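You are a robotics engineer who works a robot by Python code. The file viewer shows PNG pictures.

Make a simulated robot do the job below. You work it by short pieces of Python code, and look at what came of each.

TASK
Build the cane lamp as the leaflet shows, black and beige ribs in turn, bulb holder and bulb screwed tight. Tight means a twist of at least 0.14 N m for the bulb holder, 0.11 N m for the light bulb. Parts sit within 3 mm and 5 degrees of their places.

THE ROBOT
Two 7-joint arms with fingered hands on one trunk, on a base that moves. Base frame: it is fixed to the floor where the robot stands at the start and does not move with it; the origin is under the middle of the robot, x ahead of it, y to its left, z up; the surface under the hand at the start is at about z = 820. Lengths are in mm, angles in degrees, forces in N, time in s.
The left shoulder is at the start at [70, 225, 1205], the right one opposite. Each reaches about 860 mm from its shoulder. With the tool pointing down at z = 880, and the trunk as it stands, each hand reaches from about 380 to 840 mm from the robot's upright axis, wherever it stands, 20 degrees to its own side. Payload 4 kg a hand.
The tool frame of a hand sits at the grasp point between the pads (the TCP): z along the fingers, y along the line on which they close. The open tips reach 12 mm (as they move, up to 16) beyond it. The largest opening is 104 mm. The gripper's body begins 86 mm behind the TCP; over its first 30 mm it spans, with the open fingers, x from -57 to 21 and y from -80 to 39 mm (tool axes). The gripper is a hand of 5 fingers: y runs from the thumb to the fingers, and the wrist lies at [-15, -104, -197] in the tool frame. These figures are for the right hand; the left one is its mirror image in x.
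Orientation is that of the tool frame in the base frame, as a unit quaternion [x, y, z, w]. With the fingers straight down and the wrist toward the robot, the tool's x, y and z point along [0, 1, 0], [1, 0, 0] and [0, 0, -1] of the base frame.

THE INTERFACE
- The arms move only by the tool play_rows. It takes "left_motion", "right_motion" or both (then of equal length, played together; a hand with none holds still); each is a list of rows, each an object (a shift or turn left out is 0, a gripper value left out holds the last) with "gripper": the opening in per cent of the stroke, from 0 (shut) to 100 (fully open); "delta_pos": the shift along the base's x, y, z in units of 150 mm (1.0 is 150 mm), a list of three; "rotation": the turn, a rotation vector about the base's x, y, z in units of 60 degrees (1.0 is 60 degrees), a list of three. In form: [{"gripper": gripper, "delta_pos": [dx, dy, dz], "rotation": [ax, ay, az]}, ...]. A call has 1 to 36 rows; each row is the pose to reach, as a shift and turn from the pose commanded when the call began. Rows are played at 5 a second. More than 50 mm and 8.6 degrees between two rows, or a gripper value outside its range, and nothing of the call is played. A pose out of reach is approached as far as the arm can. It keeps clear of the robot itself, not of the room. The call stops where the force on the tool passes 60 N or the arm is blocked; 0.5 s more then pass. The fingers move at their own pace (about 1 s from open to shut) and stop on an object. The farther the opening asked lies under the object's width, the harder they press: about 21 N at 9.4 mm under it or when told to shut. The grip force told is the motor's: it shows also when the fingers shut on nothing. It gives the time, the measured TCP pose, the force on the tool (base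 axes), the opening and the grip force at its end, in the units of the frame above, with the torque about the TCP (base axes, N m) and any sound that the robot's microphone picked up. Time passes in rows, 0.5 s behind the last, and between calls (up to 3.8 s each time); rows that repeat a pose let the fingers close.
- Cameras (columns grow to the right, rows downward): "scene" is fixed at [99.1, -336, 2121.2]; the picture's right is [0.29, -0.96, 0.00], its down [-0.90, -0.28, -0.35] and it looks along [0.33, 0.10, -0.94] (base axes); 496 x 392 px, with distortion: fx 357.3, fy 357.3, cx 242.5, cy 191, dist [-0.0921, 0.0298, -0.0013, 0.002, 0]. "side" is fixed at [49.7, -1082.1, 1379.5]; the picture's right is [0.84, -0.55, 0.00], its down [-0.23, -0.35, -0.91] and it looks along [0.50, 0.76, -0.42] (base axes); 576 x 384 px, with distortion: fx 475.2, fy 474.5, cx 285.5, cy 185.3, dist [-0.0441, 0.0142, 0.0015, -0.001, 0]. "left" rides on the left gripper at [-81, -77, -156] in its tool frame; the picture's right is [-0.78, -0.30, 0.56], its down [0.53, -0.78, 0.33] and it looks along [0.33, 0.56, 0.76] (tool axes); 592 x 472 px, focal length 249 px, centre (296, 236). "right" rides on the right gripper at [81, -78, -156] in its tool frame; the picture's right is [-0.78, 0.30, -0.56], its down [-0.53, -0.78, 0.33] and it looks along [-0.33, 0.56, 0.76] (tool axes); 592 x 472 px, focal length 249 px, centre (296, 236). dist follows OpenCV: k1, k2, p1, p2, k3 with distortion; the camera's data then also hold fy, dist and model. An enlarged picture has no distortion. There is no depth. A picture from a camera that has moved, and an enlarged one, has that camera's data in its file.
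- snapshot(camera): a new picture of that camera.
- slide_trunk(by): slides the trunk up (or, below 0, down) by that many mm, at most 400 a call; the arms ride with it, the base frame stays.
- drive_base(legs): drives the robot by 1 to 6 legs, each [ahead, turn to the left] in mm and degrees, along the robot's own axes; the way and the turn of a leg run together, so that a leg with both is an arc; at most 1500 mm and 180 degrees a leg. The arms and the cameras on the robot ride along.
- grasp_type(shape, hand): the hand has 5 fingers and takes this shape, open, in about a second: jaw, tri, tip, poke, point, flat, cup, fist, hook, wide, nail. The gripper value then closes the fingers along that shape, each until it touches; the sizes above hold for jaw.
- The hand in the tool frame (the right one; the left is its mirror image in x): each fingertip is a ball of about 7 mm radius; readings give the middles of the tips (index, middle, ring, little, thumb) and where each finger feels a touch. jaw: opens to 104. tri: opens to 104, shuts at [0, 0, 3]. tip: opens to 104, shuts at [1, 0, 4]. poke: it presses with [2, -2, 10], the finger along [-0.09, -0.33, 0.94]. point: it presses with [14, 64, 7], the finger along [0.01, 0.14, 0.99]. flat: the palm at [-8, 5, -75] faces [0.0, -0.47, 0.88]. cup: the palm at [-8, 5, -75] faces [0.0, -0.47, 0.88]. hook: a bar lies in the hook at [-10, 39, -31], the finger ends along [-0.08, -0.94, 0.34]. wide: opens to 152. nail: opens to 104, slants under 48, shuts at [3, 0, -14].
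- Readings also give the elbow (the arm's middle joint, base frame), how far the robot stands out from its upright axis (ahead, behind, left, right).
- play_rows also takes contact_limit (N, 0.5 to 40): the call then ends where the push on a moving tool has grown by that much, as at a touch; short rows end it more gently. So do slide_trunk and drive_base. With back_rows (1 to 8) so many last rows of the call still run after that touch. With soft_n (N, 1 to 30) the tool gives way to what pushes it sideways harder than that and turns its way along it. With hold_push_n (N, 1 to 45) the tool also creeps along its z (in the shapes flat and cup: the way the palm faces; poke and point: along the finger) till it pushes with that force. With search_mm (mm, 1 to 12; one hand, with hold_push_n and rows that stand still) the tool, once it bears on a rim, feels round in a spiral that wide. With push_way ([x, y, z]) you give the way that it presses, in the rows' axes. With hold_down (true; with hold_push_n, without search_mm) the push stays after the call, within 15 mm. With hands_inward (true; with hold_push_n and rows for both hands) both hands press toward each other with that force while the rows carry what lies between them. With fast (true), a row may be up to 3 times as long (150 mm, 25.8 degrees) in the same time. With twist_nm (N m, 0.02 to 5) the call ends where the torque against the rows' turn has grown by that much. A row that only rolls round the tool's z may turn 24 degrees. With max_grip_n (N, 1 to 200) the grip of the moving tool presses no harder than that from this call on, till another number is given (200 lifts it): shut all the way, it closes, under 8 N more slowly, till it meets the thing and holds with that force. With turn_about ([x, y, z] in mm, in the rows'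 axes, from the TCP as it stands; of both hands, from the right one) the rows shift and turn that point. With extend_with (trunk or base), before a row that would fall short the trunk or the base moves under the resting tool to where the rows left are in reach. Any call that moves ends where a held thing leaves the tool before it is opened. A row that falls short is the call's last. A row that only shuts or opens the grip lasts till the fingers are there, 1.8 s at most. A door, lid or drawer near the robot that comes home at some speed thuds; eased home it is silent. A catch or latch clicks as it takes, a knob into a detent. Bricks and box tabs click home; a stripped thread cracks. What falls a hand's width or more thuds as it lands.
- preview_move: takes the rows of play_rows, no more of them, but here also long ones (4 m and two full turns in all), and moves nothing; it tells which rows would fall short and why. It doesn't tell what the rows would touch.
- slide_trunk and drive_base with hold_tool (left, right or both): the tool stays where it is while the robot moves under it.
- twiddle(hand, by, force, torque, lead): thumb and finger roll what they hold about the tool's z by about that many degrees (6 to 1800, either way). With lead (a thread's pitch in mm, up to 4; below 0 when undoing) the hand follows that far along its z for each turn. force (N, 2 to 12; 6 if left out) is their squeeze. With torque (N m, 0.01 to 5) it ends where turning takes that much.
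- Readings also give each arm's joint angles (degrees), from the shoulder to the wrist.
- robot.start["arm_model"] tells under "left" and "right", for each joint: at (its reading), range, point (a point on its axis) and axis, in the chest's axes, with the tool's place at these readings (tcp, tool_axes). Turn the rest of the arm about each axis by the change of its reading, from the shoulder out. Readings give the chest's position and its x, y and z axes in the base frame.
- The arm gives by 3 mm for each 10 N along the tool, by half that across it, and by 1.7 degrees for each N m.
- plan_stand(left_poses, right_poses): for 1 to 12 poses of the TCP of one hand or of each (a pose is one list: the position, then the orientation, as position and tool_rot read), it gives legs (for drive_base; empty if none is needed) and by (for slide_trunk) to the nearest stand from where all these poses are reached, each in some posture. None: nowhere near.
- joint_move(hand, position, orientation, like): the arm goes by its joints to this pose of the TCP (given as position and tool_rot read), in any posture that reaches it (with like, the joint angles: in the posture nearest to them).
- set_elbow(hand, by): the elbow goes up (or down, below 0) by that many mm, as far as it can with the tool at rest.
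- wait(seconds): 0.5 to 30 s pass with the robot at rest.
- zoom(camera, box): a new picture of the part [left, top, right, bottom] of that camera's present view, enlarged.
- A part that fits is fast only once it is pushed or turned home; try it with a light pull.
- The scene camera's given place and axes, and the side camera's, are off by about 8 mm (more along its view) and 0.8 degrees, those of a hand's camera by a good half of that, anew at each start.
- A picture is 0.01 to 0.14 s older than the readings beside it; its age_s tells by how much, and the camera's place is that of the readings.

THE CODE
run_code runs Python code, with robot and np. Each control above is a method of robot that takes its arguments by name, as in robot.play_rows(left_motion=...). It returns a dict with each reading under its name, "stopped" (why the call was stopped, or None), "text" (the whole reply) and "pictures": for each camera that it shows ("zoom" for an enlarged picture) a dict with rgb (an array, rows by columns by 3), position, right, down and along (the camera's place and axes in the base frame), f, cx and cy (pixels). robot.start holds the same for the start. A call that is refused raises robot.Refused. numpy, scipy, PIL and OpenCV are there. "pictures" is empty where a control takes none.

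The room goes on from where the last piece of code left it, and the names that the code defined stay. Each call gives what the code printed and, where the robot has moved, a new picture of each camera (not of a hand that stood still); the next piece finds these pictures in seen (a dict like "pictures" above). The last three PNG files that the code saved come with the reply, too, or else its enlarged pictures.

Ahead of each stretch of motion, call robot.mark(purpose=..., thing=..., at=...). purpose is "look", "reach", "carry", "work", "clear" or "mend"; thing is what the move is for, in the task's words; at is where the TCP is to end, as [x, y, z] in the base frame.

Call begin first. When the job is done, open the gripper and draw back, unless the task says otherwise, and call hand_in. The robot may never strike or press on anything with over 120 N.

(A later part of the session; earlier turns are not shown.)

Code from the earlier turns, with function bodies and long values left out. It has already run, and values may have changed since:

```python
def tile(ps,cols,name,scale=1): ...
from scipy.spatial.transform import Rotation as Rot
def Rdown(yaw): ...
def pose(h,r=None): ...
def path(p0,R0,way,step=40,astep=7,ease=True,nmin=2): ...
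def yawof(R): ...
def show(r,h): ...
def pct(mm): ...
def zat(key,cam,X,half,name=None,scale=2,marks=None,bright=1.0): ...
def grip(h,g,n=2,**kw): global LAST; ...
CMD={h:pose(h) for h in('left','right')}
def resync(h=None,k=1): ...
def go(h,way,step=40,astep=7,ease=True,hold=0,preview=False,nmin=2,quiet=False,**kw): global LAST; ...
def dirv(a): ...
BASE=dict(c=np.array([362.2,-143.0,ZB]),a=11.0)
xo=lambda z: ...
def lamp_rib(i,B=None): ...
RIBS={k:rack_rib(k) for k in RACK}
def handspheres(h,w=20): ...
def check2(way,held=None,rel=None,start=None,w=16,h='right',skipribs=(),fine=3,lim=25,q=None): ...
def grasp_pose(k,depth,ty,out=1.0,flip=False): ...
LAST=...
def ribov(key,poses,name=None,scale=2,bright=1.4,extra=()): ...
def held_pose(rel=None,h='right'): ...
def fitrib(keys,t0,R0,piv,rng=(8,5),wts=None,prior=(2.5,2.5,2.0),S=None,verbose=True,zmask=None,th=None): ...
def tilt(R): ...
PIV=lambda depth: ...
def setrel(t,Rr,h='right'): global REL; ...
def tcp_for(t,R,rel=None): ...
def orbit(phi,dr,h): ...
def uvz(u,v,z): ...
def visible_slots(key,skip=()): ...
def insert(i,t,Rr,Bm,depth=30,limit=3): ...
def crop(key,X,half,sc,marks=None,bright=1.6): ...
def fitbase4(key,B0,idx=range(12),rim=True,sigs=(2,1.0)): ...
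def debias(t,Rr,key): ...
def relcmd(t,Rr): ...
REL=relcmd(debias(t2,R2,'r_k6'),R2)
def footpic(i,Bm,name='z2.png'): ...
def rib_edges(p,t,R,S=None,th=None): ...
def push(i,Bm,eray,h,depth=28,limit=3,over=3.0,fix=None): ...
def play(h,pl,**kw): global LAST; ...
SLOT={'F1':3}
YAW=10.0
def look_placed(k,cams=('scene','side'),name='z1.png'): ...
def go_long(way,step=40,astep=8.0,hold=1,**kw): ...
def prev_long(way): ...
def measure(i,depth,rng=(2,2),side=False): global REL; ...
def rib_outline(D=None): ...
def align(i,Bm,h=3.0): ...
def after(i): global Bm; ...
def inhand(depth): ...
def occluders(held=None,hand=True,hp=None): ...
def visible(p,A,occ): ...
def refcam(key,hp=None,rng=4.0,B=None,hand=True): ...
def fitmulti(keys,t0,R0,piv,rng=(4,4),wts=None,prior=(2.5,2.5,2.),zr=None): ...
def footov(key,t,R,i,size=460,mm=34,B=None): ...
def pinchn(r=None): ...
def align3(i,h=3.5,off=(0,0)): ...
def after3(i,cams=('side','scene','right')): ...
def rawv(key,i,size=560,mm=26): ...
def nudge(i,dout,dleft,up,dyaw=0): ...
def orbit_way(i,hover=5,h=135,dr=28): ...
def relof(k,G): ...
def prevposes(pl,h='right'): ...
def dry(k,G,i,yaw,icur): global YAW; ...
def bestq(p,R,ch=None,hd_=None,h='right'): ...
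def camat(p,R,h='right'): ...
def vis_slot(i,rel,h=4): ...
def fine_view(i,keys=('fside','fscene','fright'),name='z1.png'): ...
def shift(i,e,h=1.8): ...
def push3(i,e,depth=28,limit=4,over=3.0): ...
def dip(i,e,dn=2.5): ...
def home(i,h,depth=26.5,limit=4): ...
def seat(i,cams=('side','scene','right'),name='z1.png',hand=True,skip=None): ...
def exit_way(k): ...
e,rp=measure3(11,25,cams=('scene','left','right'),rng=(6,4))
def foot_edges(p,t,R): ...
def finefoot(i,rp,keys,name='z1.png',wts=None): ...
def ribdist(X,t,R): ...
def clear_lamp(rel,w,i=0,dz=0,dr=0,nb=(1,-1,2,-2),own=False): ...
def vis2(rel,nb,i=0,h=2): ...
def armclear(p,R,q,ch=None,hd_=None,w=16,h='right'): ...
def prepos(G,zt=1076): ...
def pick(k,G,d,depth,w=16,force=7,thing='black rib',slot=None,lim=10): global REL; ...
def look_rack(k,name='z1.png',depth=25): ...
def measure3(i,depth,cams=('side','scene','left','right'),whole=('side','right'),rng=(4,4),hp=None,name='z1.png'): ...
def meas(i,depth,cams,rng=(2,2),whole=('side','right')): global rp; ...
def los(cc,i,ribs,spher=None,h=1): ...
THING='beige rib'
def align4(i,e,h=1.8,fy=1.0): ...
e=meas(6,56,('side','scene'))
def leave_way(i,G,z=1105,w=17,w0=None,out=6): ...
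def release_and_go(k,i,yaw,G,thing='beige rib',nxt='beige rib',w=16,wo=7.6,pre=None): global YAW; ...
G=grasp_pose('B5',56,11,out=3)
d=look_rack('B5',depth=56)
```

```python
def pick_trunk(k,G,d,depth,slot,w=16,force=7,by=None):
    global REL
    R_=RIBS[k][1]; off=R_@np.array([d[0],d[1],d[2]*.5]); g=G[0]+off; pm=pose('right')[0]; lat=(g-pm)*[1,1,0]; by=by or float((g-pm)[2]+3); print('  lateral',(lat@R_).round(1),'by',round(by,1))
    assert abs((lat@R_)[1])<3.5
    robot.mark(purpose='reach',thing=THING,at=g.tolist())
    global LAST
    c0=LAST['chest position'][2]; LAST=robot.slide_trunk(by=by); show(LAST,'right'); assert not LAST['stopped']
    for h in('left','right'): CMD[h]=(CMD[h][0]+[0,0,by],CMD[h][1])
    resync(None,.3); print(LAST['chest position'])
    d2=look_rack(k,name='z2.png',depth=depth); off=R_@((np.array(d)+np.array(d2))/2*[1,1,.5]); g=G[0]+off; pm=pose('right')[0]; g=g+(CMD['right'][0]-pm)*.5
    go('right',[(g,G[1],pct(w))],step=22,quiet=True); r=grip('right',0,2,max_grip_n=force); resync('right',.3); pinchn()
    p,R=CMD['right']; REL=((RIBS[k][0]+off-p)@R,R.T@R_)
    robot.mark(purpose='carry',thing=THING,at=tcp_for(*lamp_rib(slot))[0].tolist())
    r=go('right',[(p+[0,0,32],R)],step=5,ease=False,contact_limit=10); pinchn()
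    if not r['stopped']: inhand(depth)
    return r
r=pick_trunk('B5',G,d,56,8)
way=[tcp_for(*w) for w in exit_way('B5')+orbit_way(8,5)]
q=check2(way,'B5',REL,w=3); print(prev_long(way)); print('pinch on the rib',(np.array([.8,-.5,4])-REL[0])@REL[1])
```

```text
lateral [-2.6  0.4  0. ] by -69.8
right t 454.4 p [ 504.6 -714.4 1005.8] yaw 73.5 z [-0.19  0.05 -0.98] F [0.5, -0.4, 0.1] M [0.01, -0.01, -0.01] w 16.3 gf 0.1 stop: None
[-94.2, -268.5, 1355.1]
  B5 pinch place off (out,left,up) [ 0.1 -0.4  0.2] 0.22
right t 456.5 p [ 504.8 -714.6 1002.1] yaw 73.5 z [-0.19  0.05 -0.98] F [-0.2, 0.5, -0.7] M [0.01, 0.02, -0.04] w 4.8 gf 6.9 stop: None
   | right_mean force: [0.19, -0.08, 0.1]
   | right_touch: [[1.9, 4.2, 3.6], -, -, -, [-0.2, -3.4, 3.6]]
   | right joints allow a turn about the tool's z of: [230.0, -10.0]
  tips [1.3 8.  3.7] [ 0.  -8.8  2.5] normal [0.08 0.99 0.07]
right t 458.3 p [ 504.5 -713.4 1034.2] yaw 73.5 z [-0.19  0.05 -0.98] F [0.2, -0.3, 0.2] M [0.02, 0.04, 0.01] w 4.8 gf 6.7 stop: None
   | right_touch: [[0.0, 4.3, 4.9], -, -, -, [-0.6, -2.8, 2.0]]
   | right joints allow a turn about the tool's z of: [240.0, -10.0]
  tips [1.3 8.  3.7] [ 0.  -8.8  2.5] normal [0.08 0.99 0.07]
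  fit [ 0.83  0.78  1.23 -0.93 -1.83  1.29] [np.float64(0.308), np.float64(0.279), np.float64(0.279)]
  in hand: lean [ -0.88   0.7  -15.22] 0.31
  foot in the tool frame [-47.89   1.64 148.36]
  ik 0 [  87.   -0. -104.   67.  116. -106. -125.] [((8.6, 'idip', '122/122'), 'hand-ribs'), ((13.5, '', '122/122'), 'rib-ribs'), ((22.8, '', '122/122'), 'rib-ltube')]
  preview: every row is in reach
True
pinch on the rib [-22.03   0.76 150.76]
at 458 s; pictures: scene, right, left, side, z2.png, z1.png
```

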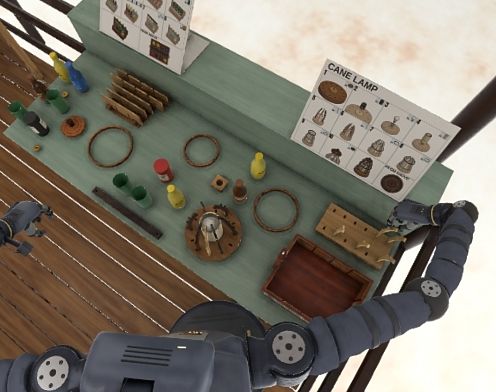

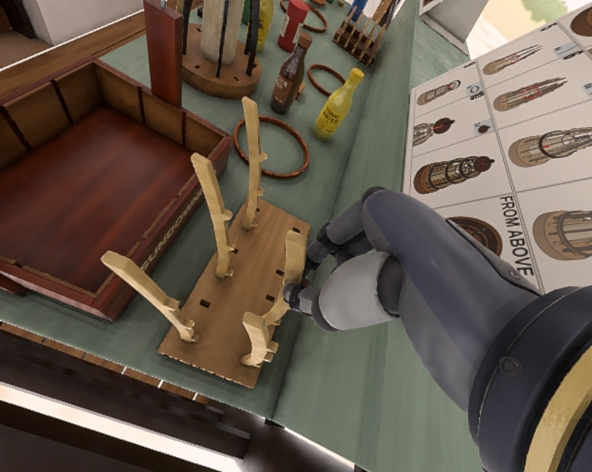

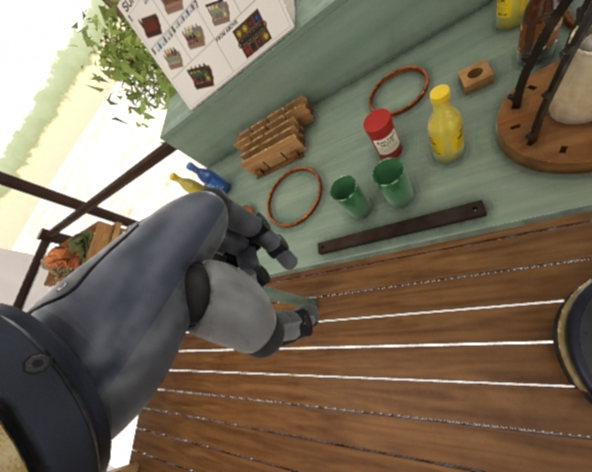

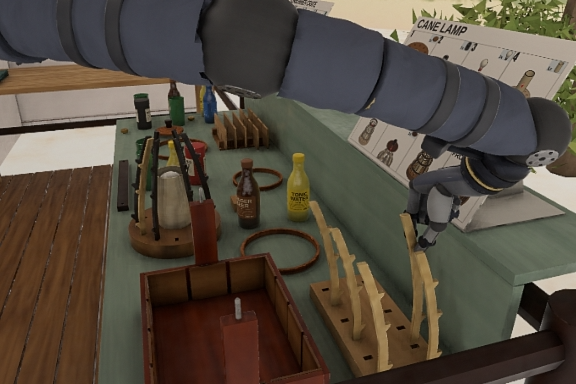

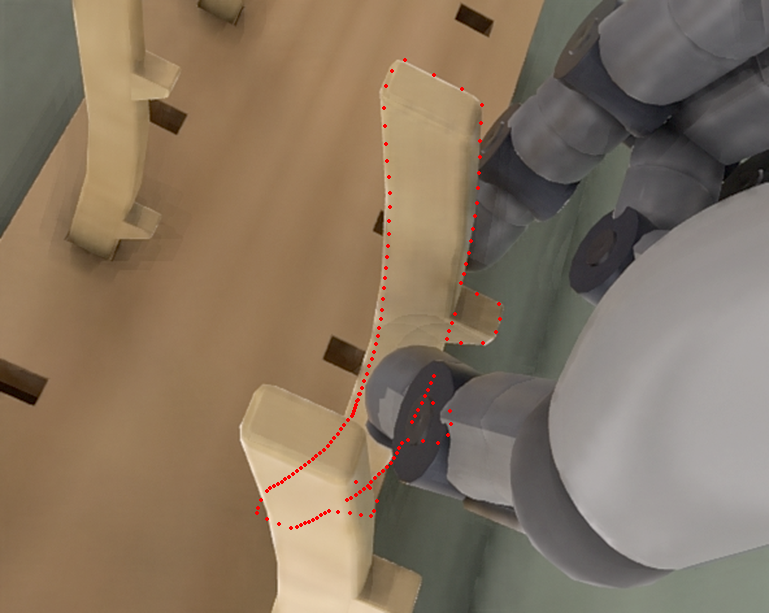

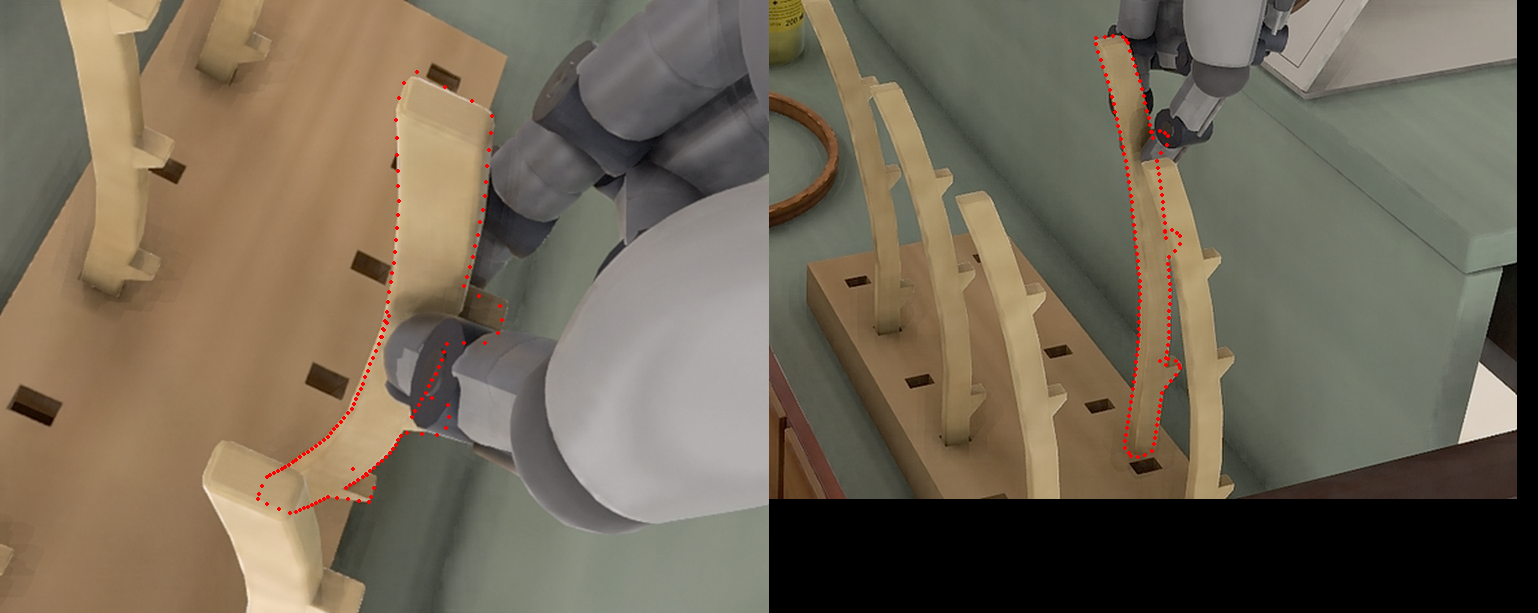

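```python
r=go_long(way); print(r['right_joint angles']); pinchn()
e=meas(8,56,('side','scene','left'),rng=(5,4))
```

```text
right t 462.9 p [ 449.8 -146.5 1142.2] yaw 85.5 z [-0.18 -0.   -0.98] F [-0.5, 0.3, 0.1] M [-0.02, 0.02, 0.0] w 4.6 gf 7.1 stop: None
   | right_touch: [[0.4, 3.7, 4.2], -, -, -, [1.5, -2.7, 2.8]]
   | right joints allow a turn about the tool's z of: [200.0, -100.0]
right t 467.4 p [ 321.3  -99.6 1034.5] yaw -140.2 z [ 0.13 -0.13 -0.98] F [0.2, -0.6, -0.2] M [0.0, 0.01, -0.02] w 4.6 gf 6.8 stop: None
   | right_touch: [[0.5, 3.7, 4.9], -, -, -, [0.9, -2.4, 2.8]]
   | right joints allow a turn about the tool's z of: [270.0, -60.0]
[83.9, -0.5, -104.8, 66.2, 112.6, -103.9, -125.5]
  tips [1.3 8.  3.7] [ 0.  -8.8  2.5] normal [0.08 0.99 0.07]
   side [ 0.1 -0.2] 0.42 15;   scene [-0.4  0.1] 0.43 23;   left [-4. -1.] 0.33 52;  fit [-1.3   0.47  0.81  0.35  1.05  0.87] [0.35, 0.35, 0.333]
  foot (out,left,up) [-1.7  -1.76  5.77] lean [ -0.47  -1.41 131.88] az wanted 131.0
     fside slot shift [0 0] 32     fscene slot shift [ 0.1 -0. ] 80     fleft slot shift [-0.2 -0.7] 80
  fine [-0.51  0.49 -0.28] foot (out,left,up) [-2.21 -1.26  6.19]
at 467 s; pictures: scene, right, side, z2.png, z1.png
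```

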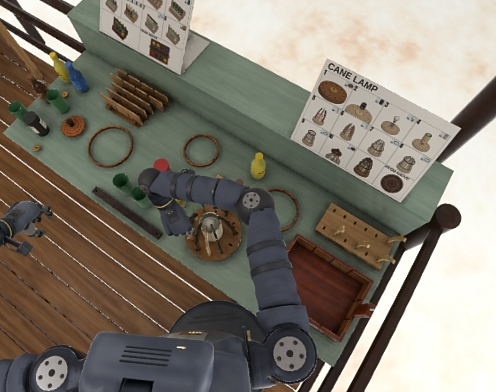

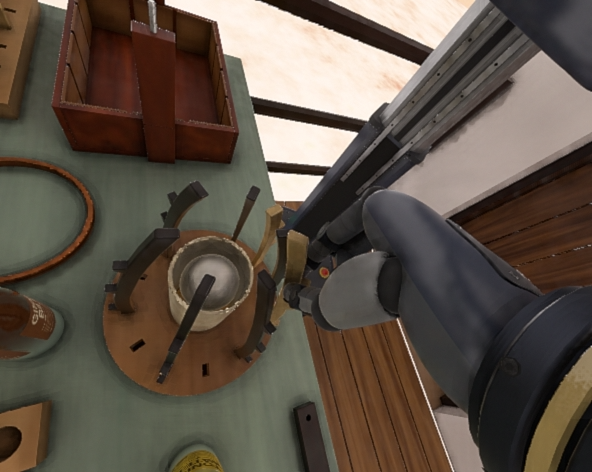

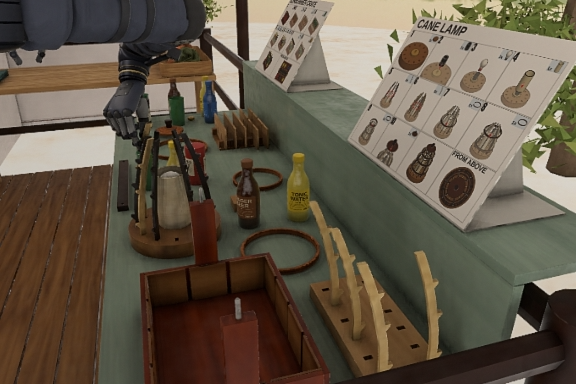

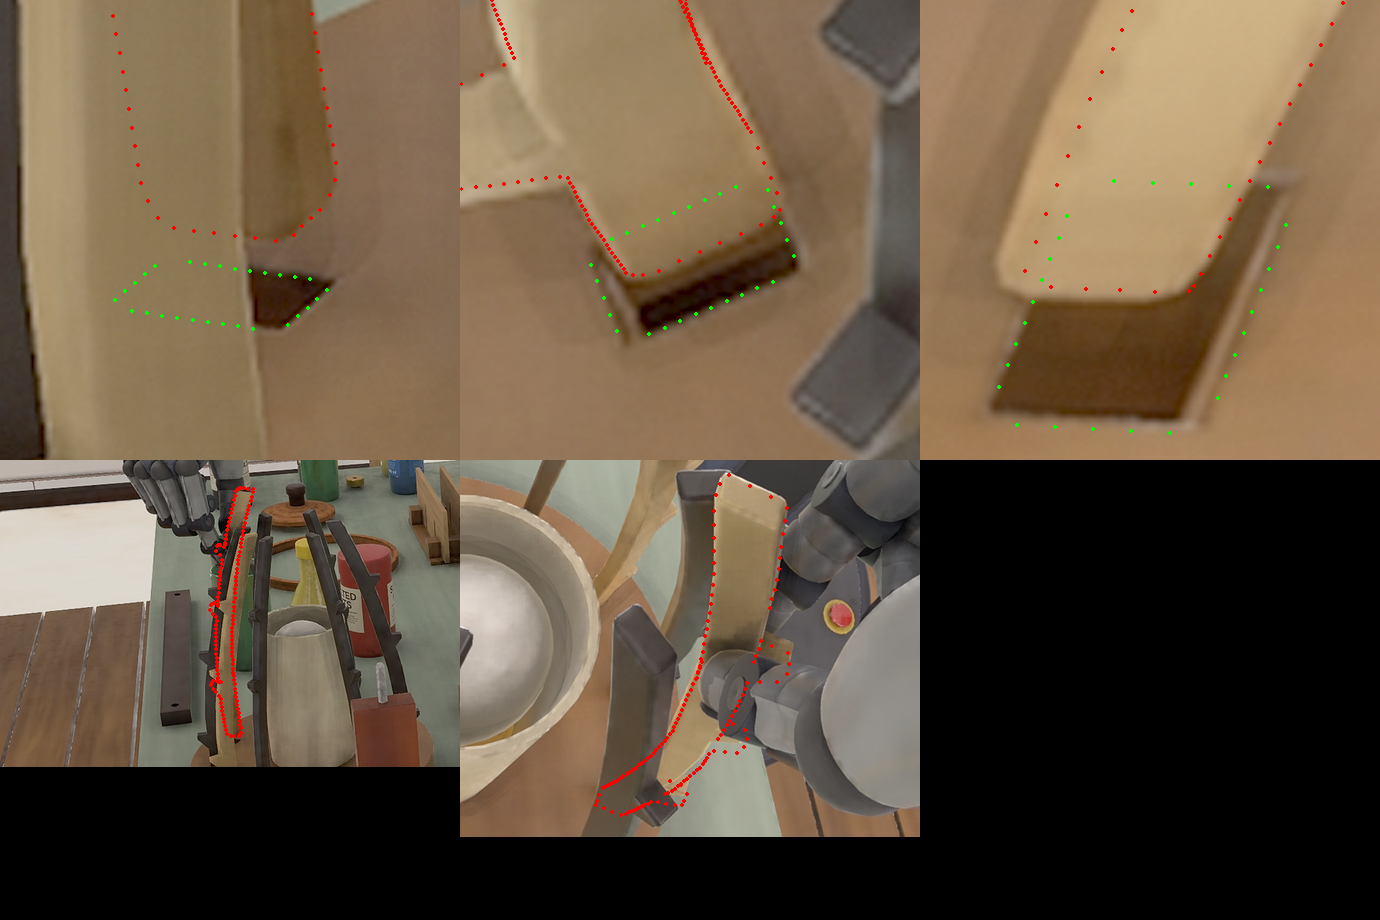

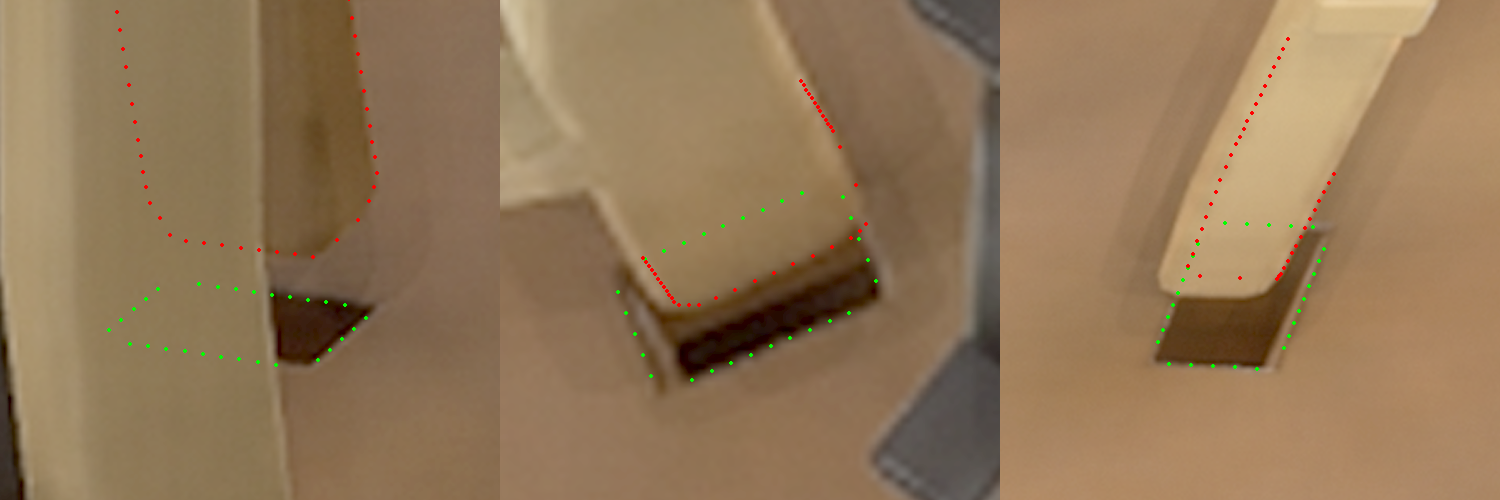

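```python
r=align4(8,(-1.6,-1.7,5.9),2.0); pinchn()
e=meas(8,56,('side','scene','left'))
```

```text
right t 468.5 p [ 322.2  -96.6 1029.2] yaw -141.3 z [ 0.1  -0.13 -0.99] F [-0.3, -0.2, -0.4] M [-0.03, 0.02, 0.01] w 6.1 gf 6.8 stop: None
   | right_touch: [[2.3, 3.9, 3.2], -, -, -, [1.2, -3.2, 2.8]]
   | right joints allow a turn about the tool's z of: [270.0, -60.0]
  tips [1.1 9.6 4. ] [ 1.5 -8.6  1.6] normal [-0.02  0.99  0.13]
   side [-0.1  0.1] 0.39 16;   scene [-0.2  0. ] 0.49 32;   left [-4.1 -0.9] 0.33 44;  fit [ 0.23  1.13 -2.03 -0.22  1.58 -2.87] [0.222, 0.221, 0.216]
  foot (out,left,up) [-1.29  0.5  -2.66] lean [ -0.79   0.07 128.76] az wanted 131.0
     fside slot shift [0 0] 25     fscene slot shift [-0. -0.] 58     fleft slot shift [ 0.3 -0.7] 54
  fine [ 0.46 -1.32 -0.68] foot (out,left,up) [-0.82 -0.83 -2.64]
at 469 s; pictures: scene, right, side, z2.png, z1.png
```

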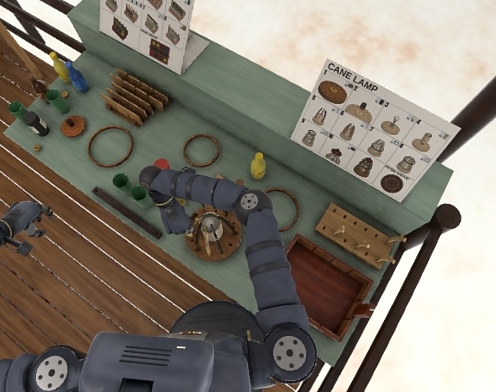

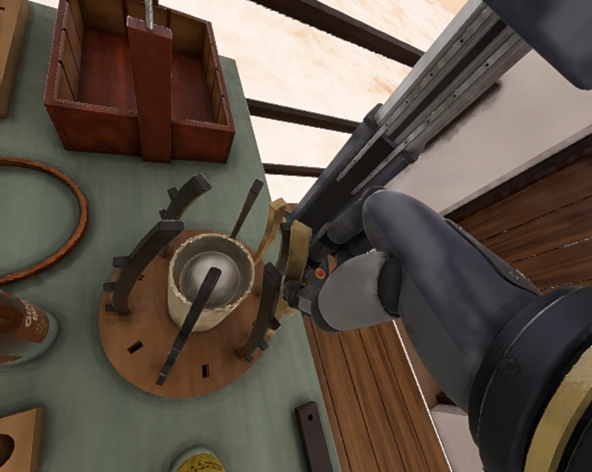

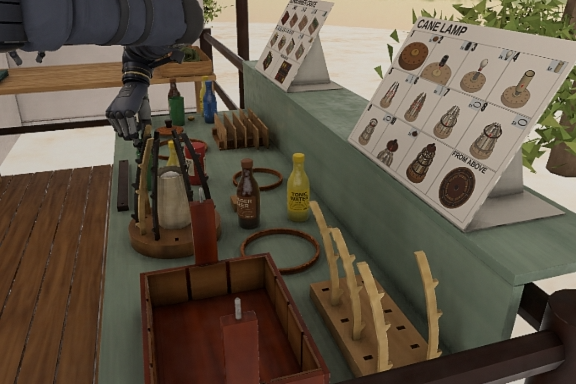

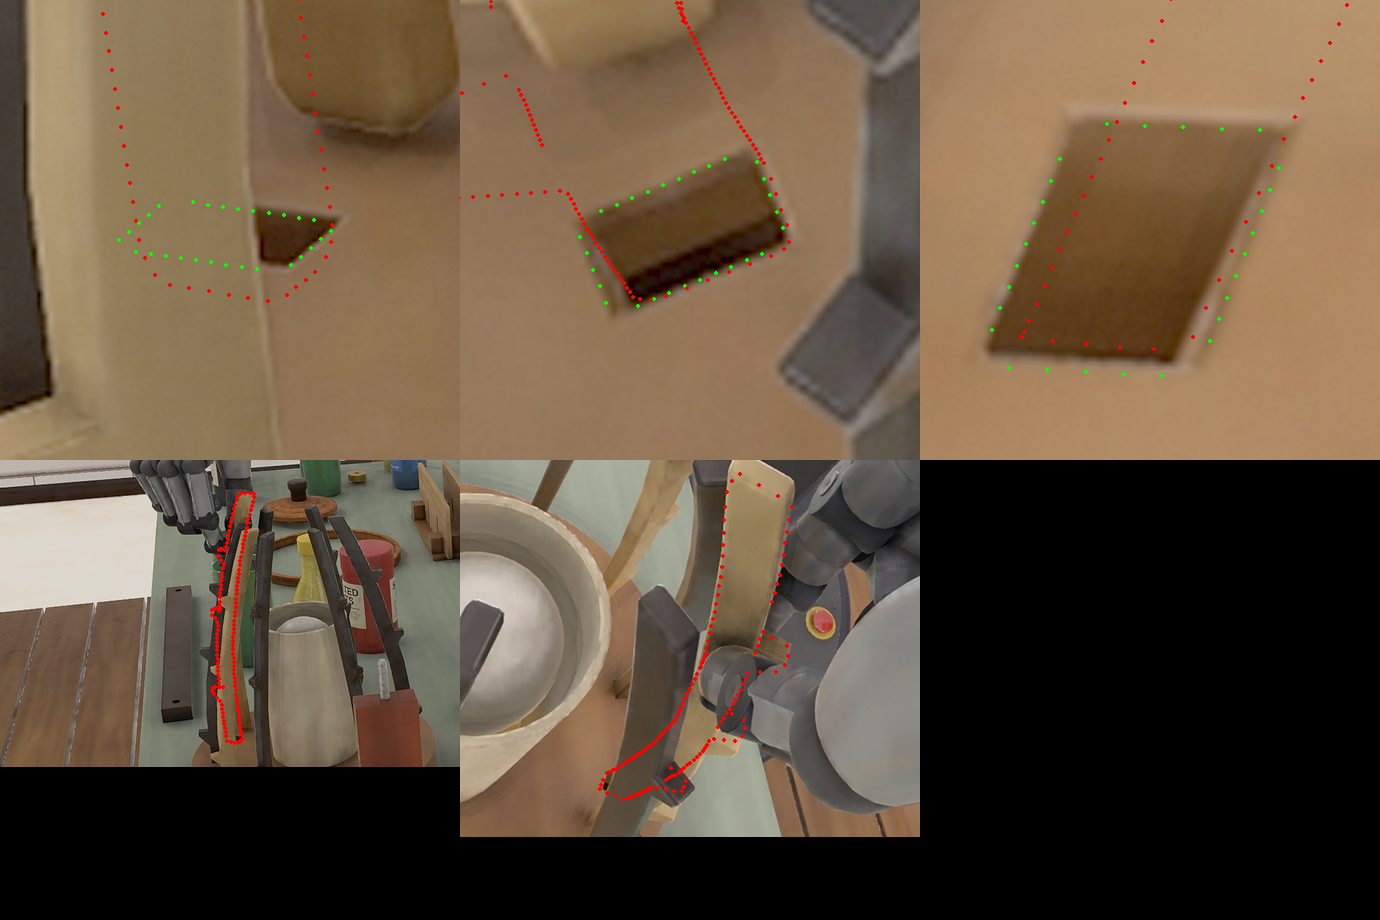

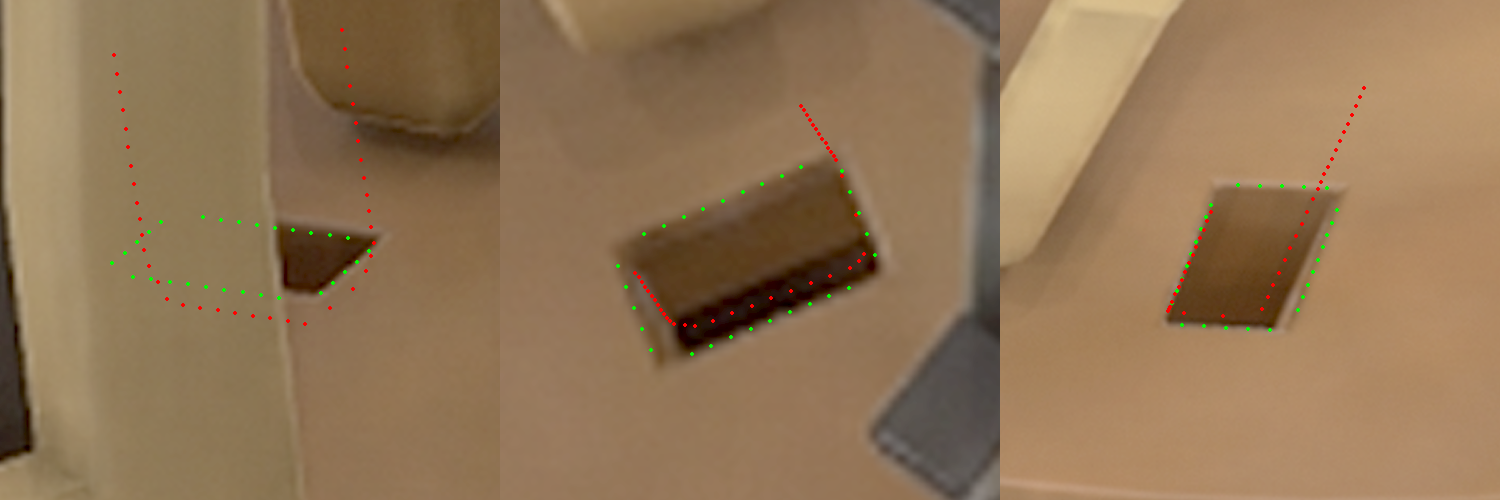

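```python
t,Rr=rp; pv=PIV(56); D=Rot.from_euler('x',-5.5,degrees=True).as_matrix(); t2=t+Rr@(pv-D@pv)+[0,0,3.5]; setrel(t2,Rr@D)
e=meas(8,56,('side','scene','left'),rng=(3,3))
```

```text
side [-0.1  0.1] 0.43 14;   scene [-0.2  0. ] 0.47 48;   left [-3.9 -1. ] 0.35 72;  fit [ 0.04 -0.49  0.98 -1.84 -1.89 -0.06] [0.369, 0.33, 0.321]
  foot (out,left,up) [ -2.34 -17.48   1.92] lean [ -0.4   -5.37 129.79] az wanted 131.0
     fside slot shift [0 0] 34     fscene slot shift [-0. -0.] 15     fleft slot shift [ 0.2 -0.4] 80
  fine [ 0.24 -0.12 -0.65] foot (out,left,up) [ -2.09 -17.53   1.97]
at 469 s; pictures: z2.png, z1.png
```

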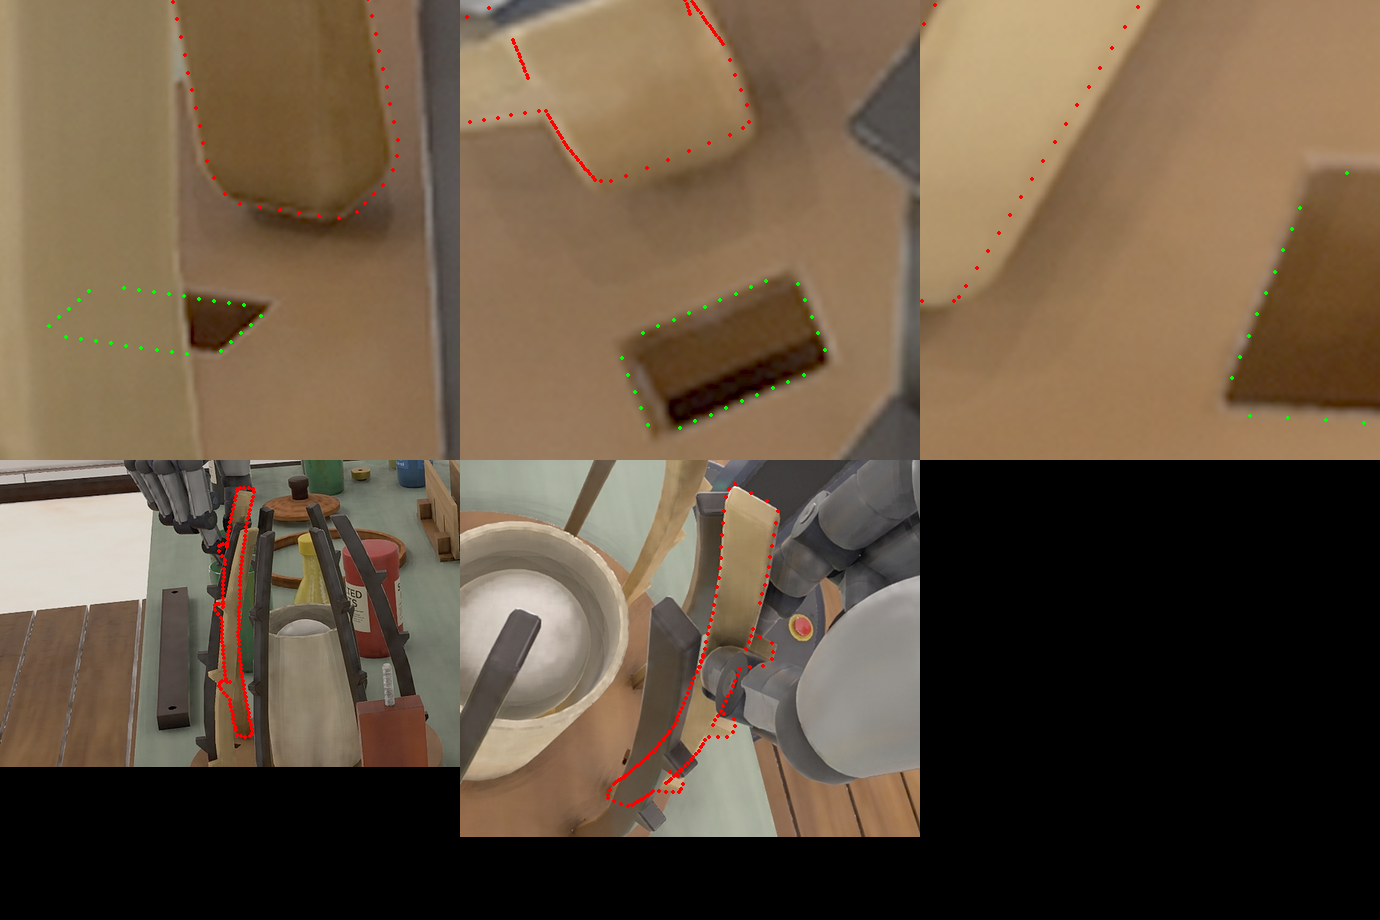

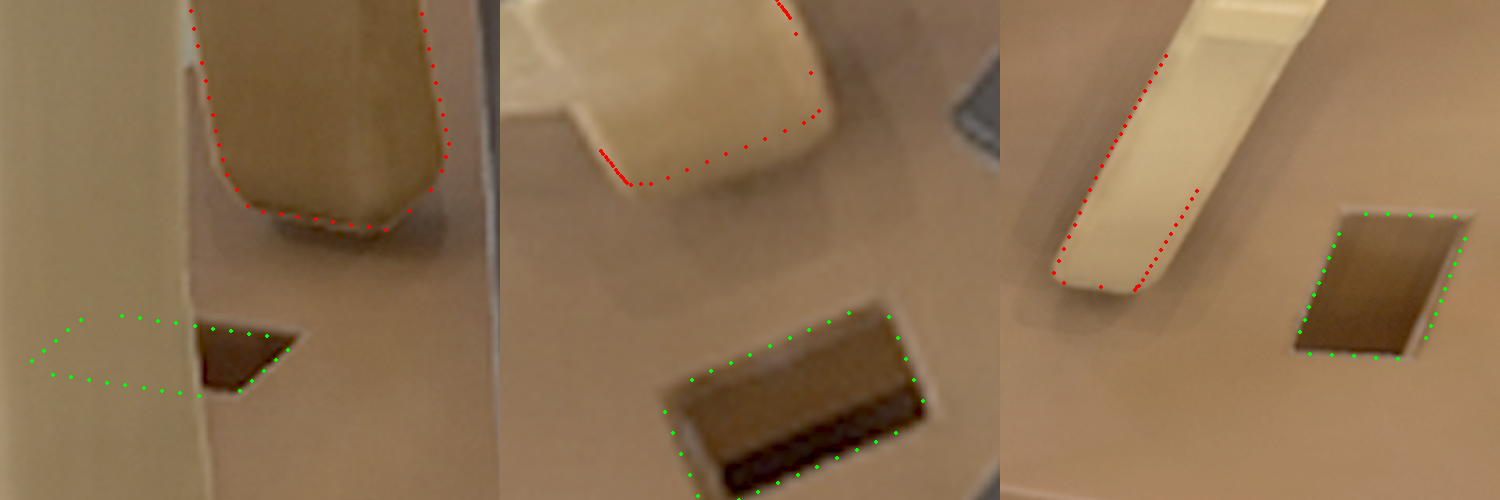

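```python
for dz in(24,10,1.5): print(dz,clear_lamp(REL,3,dz=dz),clear_lamp(REL,7,dz=dz))
def align4(i,e,h=1.8,fy=1.0,fr=1.0,lift=0):
    """turn the rib upright about its foot and put the foot h over the slot"""
    p,R=CMD['right']; pm,Rm=pose('right'); t,Rr=rp; ts,Rs=lamp_rib(i); foot=t-21.3*Rr[:,2]+p-pm
    v=Rot.from_matrix(Rs@Rr.T).as_rotvec()*[fr,fr,fy]; D=Rot.from_rotvec(v).as_matrix(); p1=foot+D@(p-foot)+Rs@[-e[0],-e[1],h-e[2]]
    return go('right',([(p+[0,0,lift],R)] if lift else [])+[(p1,D@R)],step=4,astep=2.0,hold=1)
```

```text
24 (9.5, 'tIP', 1) (9.2, 'tIP', 1)
10 (6.2, 'tIP', 1) (5.5, 'tIP', 1)
1.5 (4.7, 'tIP', 1) (3.9, 'tIP', 1)
at 469 s; pictures: none, as the robot has not moved
```

```python
robot.mark(purpose='mend',thing=THING,at=tcp_for(*lamp_rib(8))[0].tolist())
r=align4(8,(-2.1,-17.0,1.4),2.6,fr=.85,lift=1.5); pinchn()
e=meas(8,56,('side','scene','left'),rng=(3,2))
```

```text
right t 469.9 p [ 321.3  -97.3 1031.5] yaw -139.8 z [ 0.04 -0.18 -0.98] F [0.3, -0.4, 0.7] M [-0.01, 0.03, 0.0] w 3.5 gf 6.7 stop: None
   | right_touch: [[0.9, 5.1, 3.8], -, -, -, [0.5, -1.7, 2.5]]
   | right joints allow a turn about the tool's z of: [280.0, -50.0]
  tips [1.1 9.6 4. ] [ 1. -8.  3.] normal [0.01 1.   0.06]
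   side [-0.1 -0. ] 0.43 15;   scene [-0.3  0. ] 0.29 33;   left [-4.5 -0.9] 0.32 56;  fit [ 2.16 -0.57  2.19  0.71  2.45 -0.4 ] [0.249, 0.245, 0.206]
  foot (out,left,up) [0.85 8.21 3.33] lean [  0.35   1.38 133.52] az wanted 131.0
     fside slot shift [0 0] 0     fscene slot shift [ 0.1 -0.1] 74     fleft slot shift [ 0.4 -0.5] 80
  fine [ 0.22 -0.19 -1.13] foot (out,left,up) [1.07 8.   2.9 ]
at 470 s; pictures: scene, right, side, z2.png, z1.png
```

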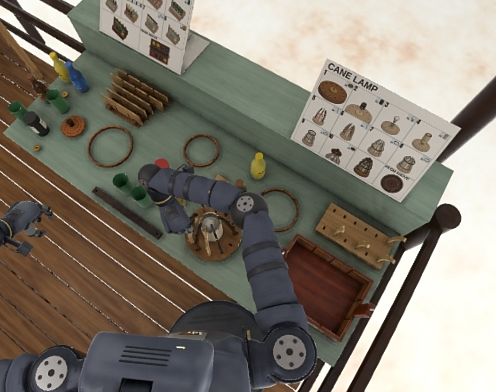

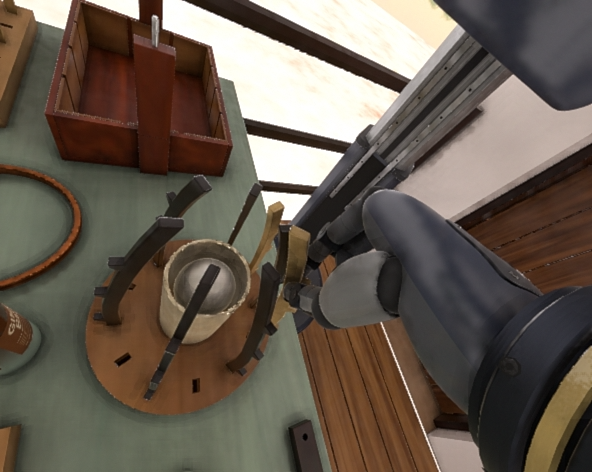

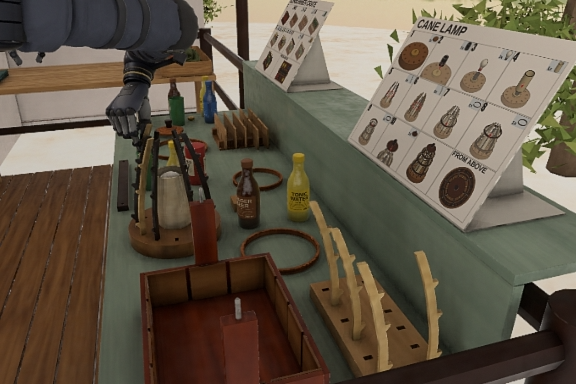

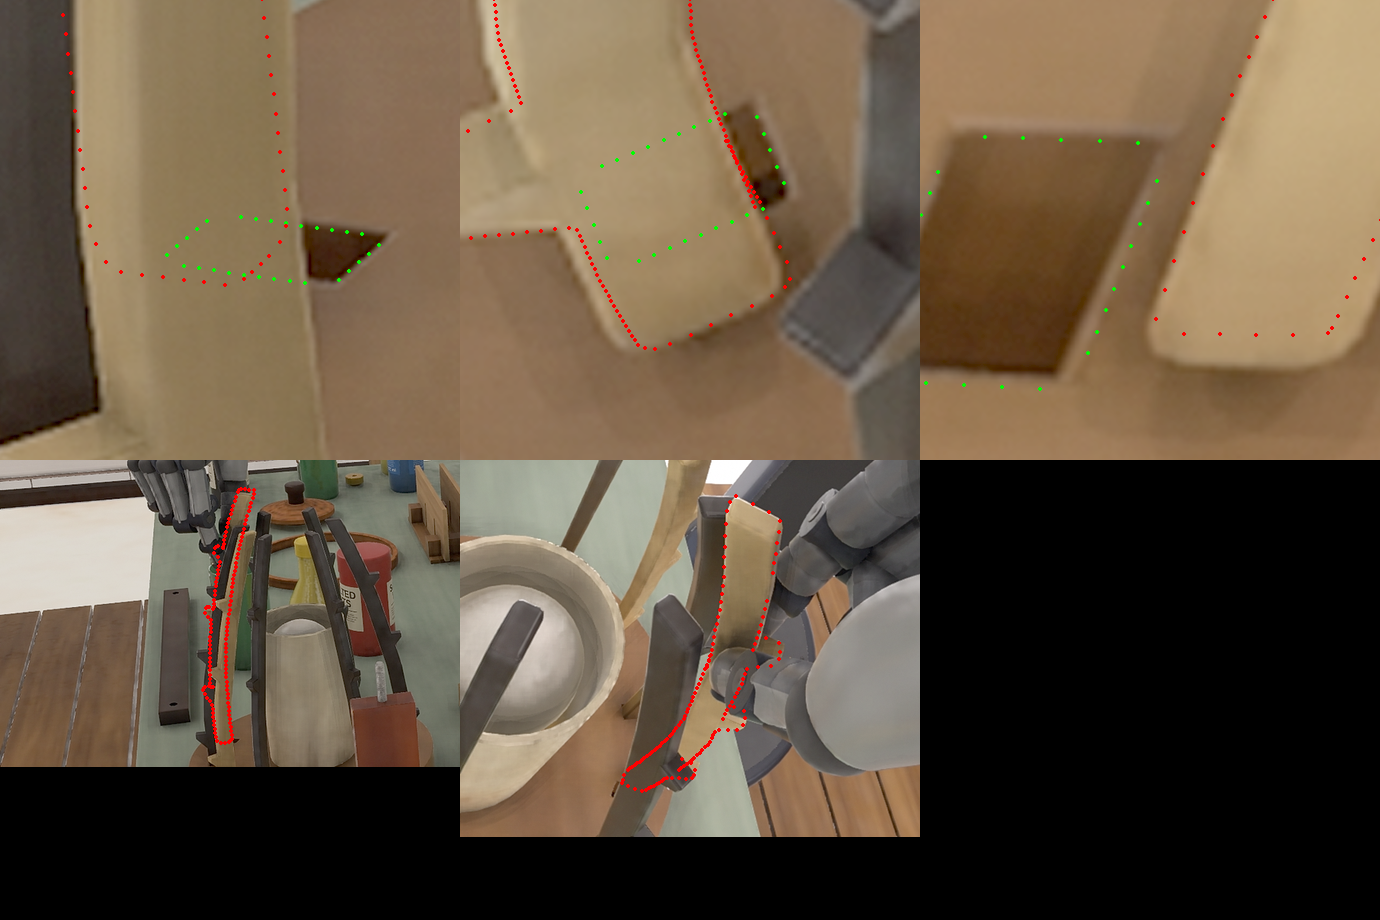

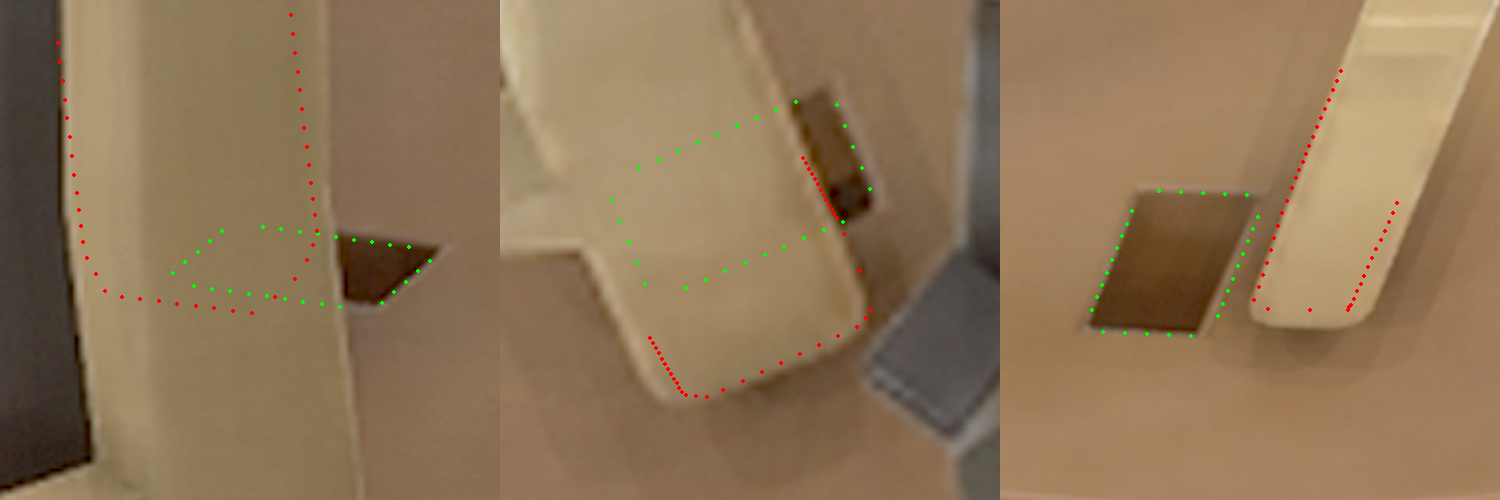

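```python
tp=pose('right')[0]
tile([zat('a','right',tp,70,bright=1.5,scale=1.2),zat('b','side',tp+[0,0,10],22,bright=1.8,scale=1.2),zat('c','left',tp+[0,0,10],40,bright=1.8,scale=1.2),zat('d','scene',tp+[0,0,10],20,bright=1.8,scale=1.3)],2,'z1.png')
print(LAST['text'])
X,rr,n=handspheres('right',3); X=X@pose('right')[1].T+tp
for j in(7,9): dd=ribdist(X,*lamp_rib(j))-rr; a=np.argsort(dd)[:3]; print(j,[(n[b],round(float(dd[b]),1)) for b in a])
```

```text
time: 469.9
left_position: [168.6, 259.1, 1185.6]
left_tool_rot: [0.686, 0.727, -0.001, -0.002]
left_wrist_force: [0.1, 0.6, 0.4]
left_moment: [0.01, 0.0, -0.01]
left_grip_width: 31.0
left_grasp_force: 0.0
left_shape: tip
left_fingertips: [[0.2, 21.2, 3.8], [8.8, -4.4, -46.7], [23.8, -7.0, -56.4], [36.8, -8.4, -60.6], [0.3, -22.5, 3.4]]
left_joint angles: [76.1, 92.5, -71.2, 120.4, 87.3, -57.5, 9.3]
left_elbow: [-246.7, 271.3, 1362.4]
right_position: [321.3, -97.3, 1031.5]
right_tool_rot: [0.905, -0.416, 0.057, 0.073]
right_wrist_force: [0.3, -0.4, 0.7]
right_moment: [-0.01, 0.03, 0.0]
right_grip_width: 3.5
right_grasp_force: 6.7
right_shape: tip
right_fingertips: [[1.1, 9.6, 4.0], [-9.4, -2.6, -58.2], [-25.6, -4.5, -65.7], [-36.5, -5.2, -71.2], [1.0, -8.0, 3.0]]
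right_touch: [[0.9, 5.1, 3.8], -, -, -, [0.5, -1.7, 2.5]]
right_joint angles: [80.7, -3.2, -102.7, 58.2, 112.7, -110.1, -130.1]
right_elbow: [342.1, -280.8, 1298.3]
right joints allow a turn about the tool's z of: [280.0, -50.0]
trunk travel left (down, up): [-848.0, 92.0]
robot x, y, heading: [-91.1, -267.4, 23.6]
stands out: [608.0, 270.0, 621.0, 308.0]
chest position: [-93.8, -266.8, 1355.0]
chest axes: [[0.9168, 0.3994, -0.0002], [-0.3994, 0.9168, -0.0001], [0.0001, 0.0002, 1.0]]
7 [('idip', 10.1), ('itip', 12.3), ('imid', 15.6)]
9 [('tIP', 9.6), ('ttip', 12.7), ('tprox', 19.5)]
at 470 s; pictures: z1.png
```

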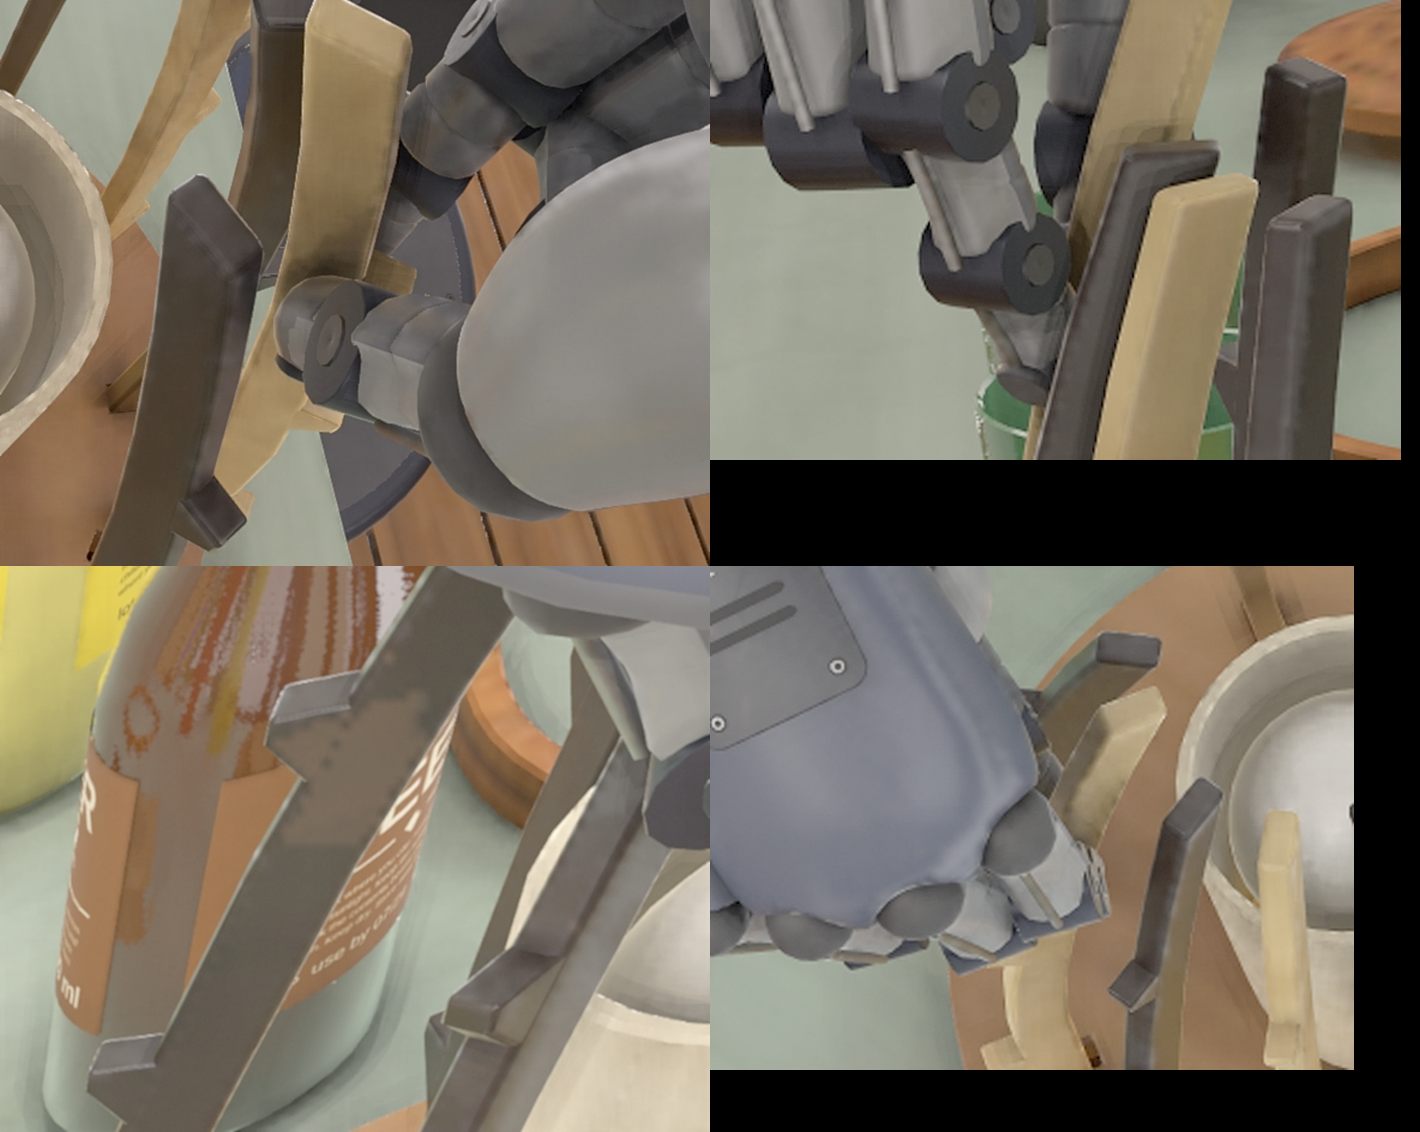

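```python
r=align4(8,(1.5,8.2,2.3),2.0,fr=1.0,fy=.5); pinchn()
e=meas(8,56,('side','scene','left'),rng=(5,2))
```

```text
right t 471.0 p [ 323.   -96.1 1033.2] yaw -141.0 z [ 0.06 -0.18 -0.98] F [0.6, -0.4, -0.6] M [0.0, 0.0, -0.04] w 3.2 gf 6.5 stop: None
   | right_touch: [[0.6, 5.3, 4.0], -, -, -, [-0.2, -1.6, 3.1]]
   | right joints allow a turn about the tool's z of: [280.0, -50.0]
  tips [1.1 9.6 4. ] [ 1. -8.  3.] normal [0.01 1.   0.06]
   side [ 0.  -0.1] 0.4 14;   scene [-0.   0.4] 0.37 23;   left [ 0.2 -0.2] 0.39 55;  fit [-0.23  0.05  1.86  0.81 -2.13 -0.19] [0.222, 0.22, 0.219]
  foot (out,left,up) [-0.23  0.82  4.53] lean [ -0.28   0.22 134.21] az wanted 131.0
     fside slot shift [0 0] 0     fscene slot shift [-0. -0.] 80     fleft slot shift [ 0.2 -0.1] 80
  fine [ 0.2  -0.14 -1.32] foot (out,left,up) [-0.03  0.68  3.91]
at 471 s; pictures: scene, right, side, z2.png, z1.png
```

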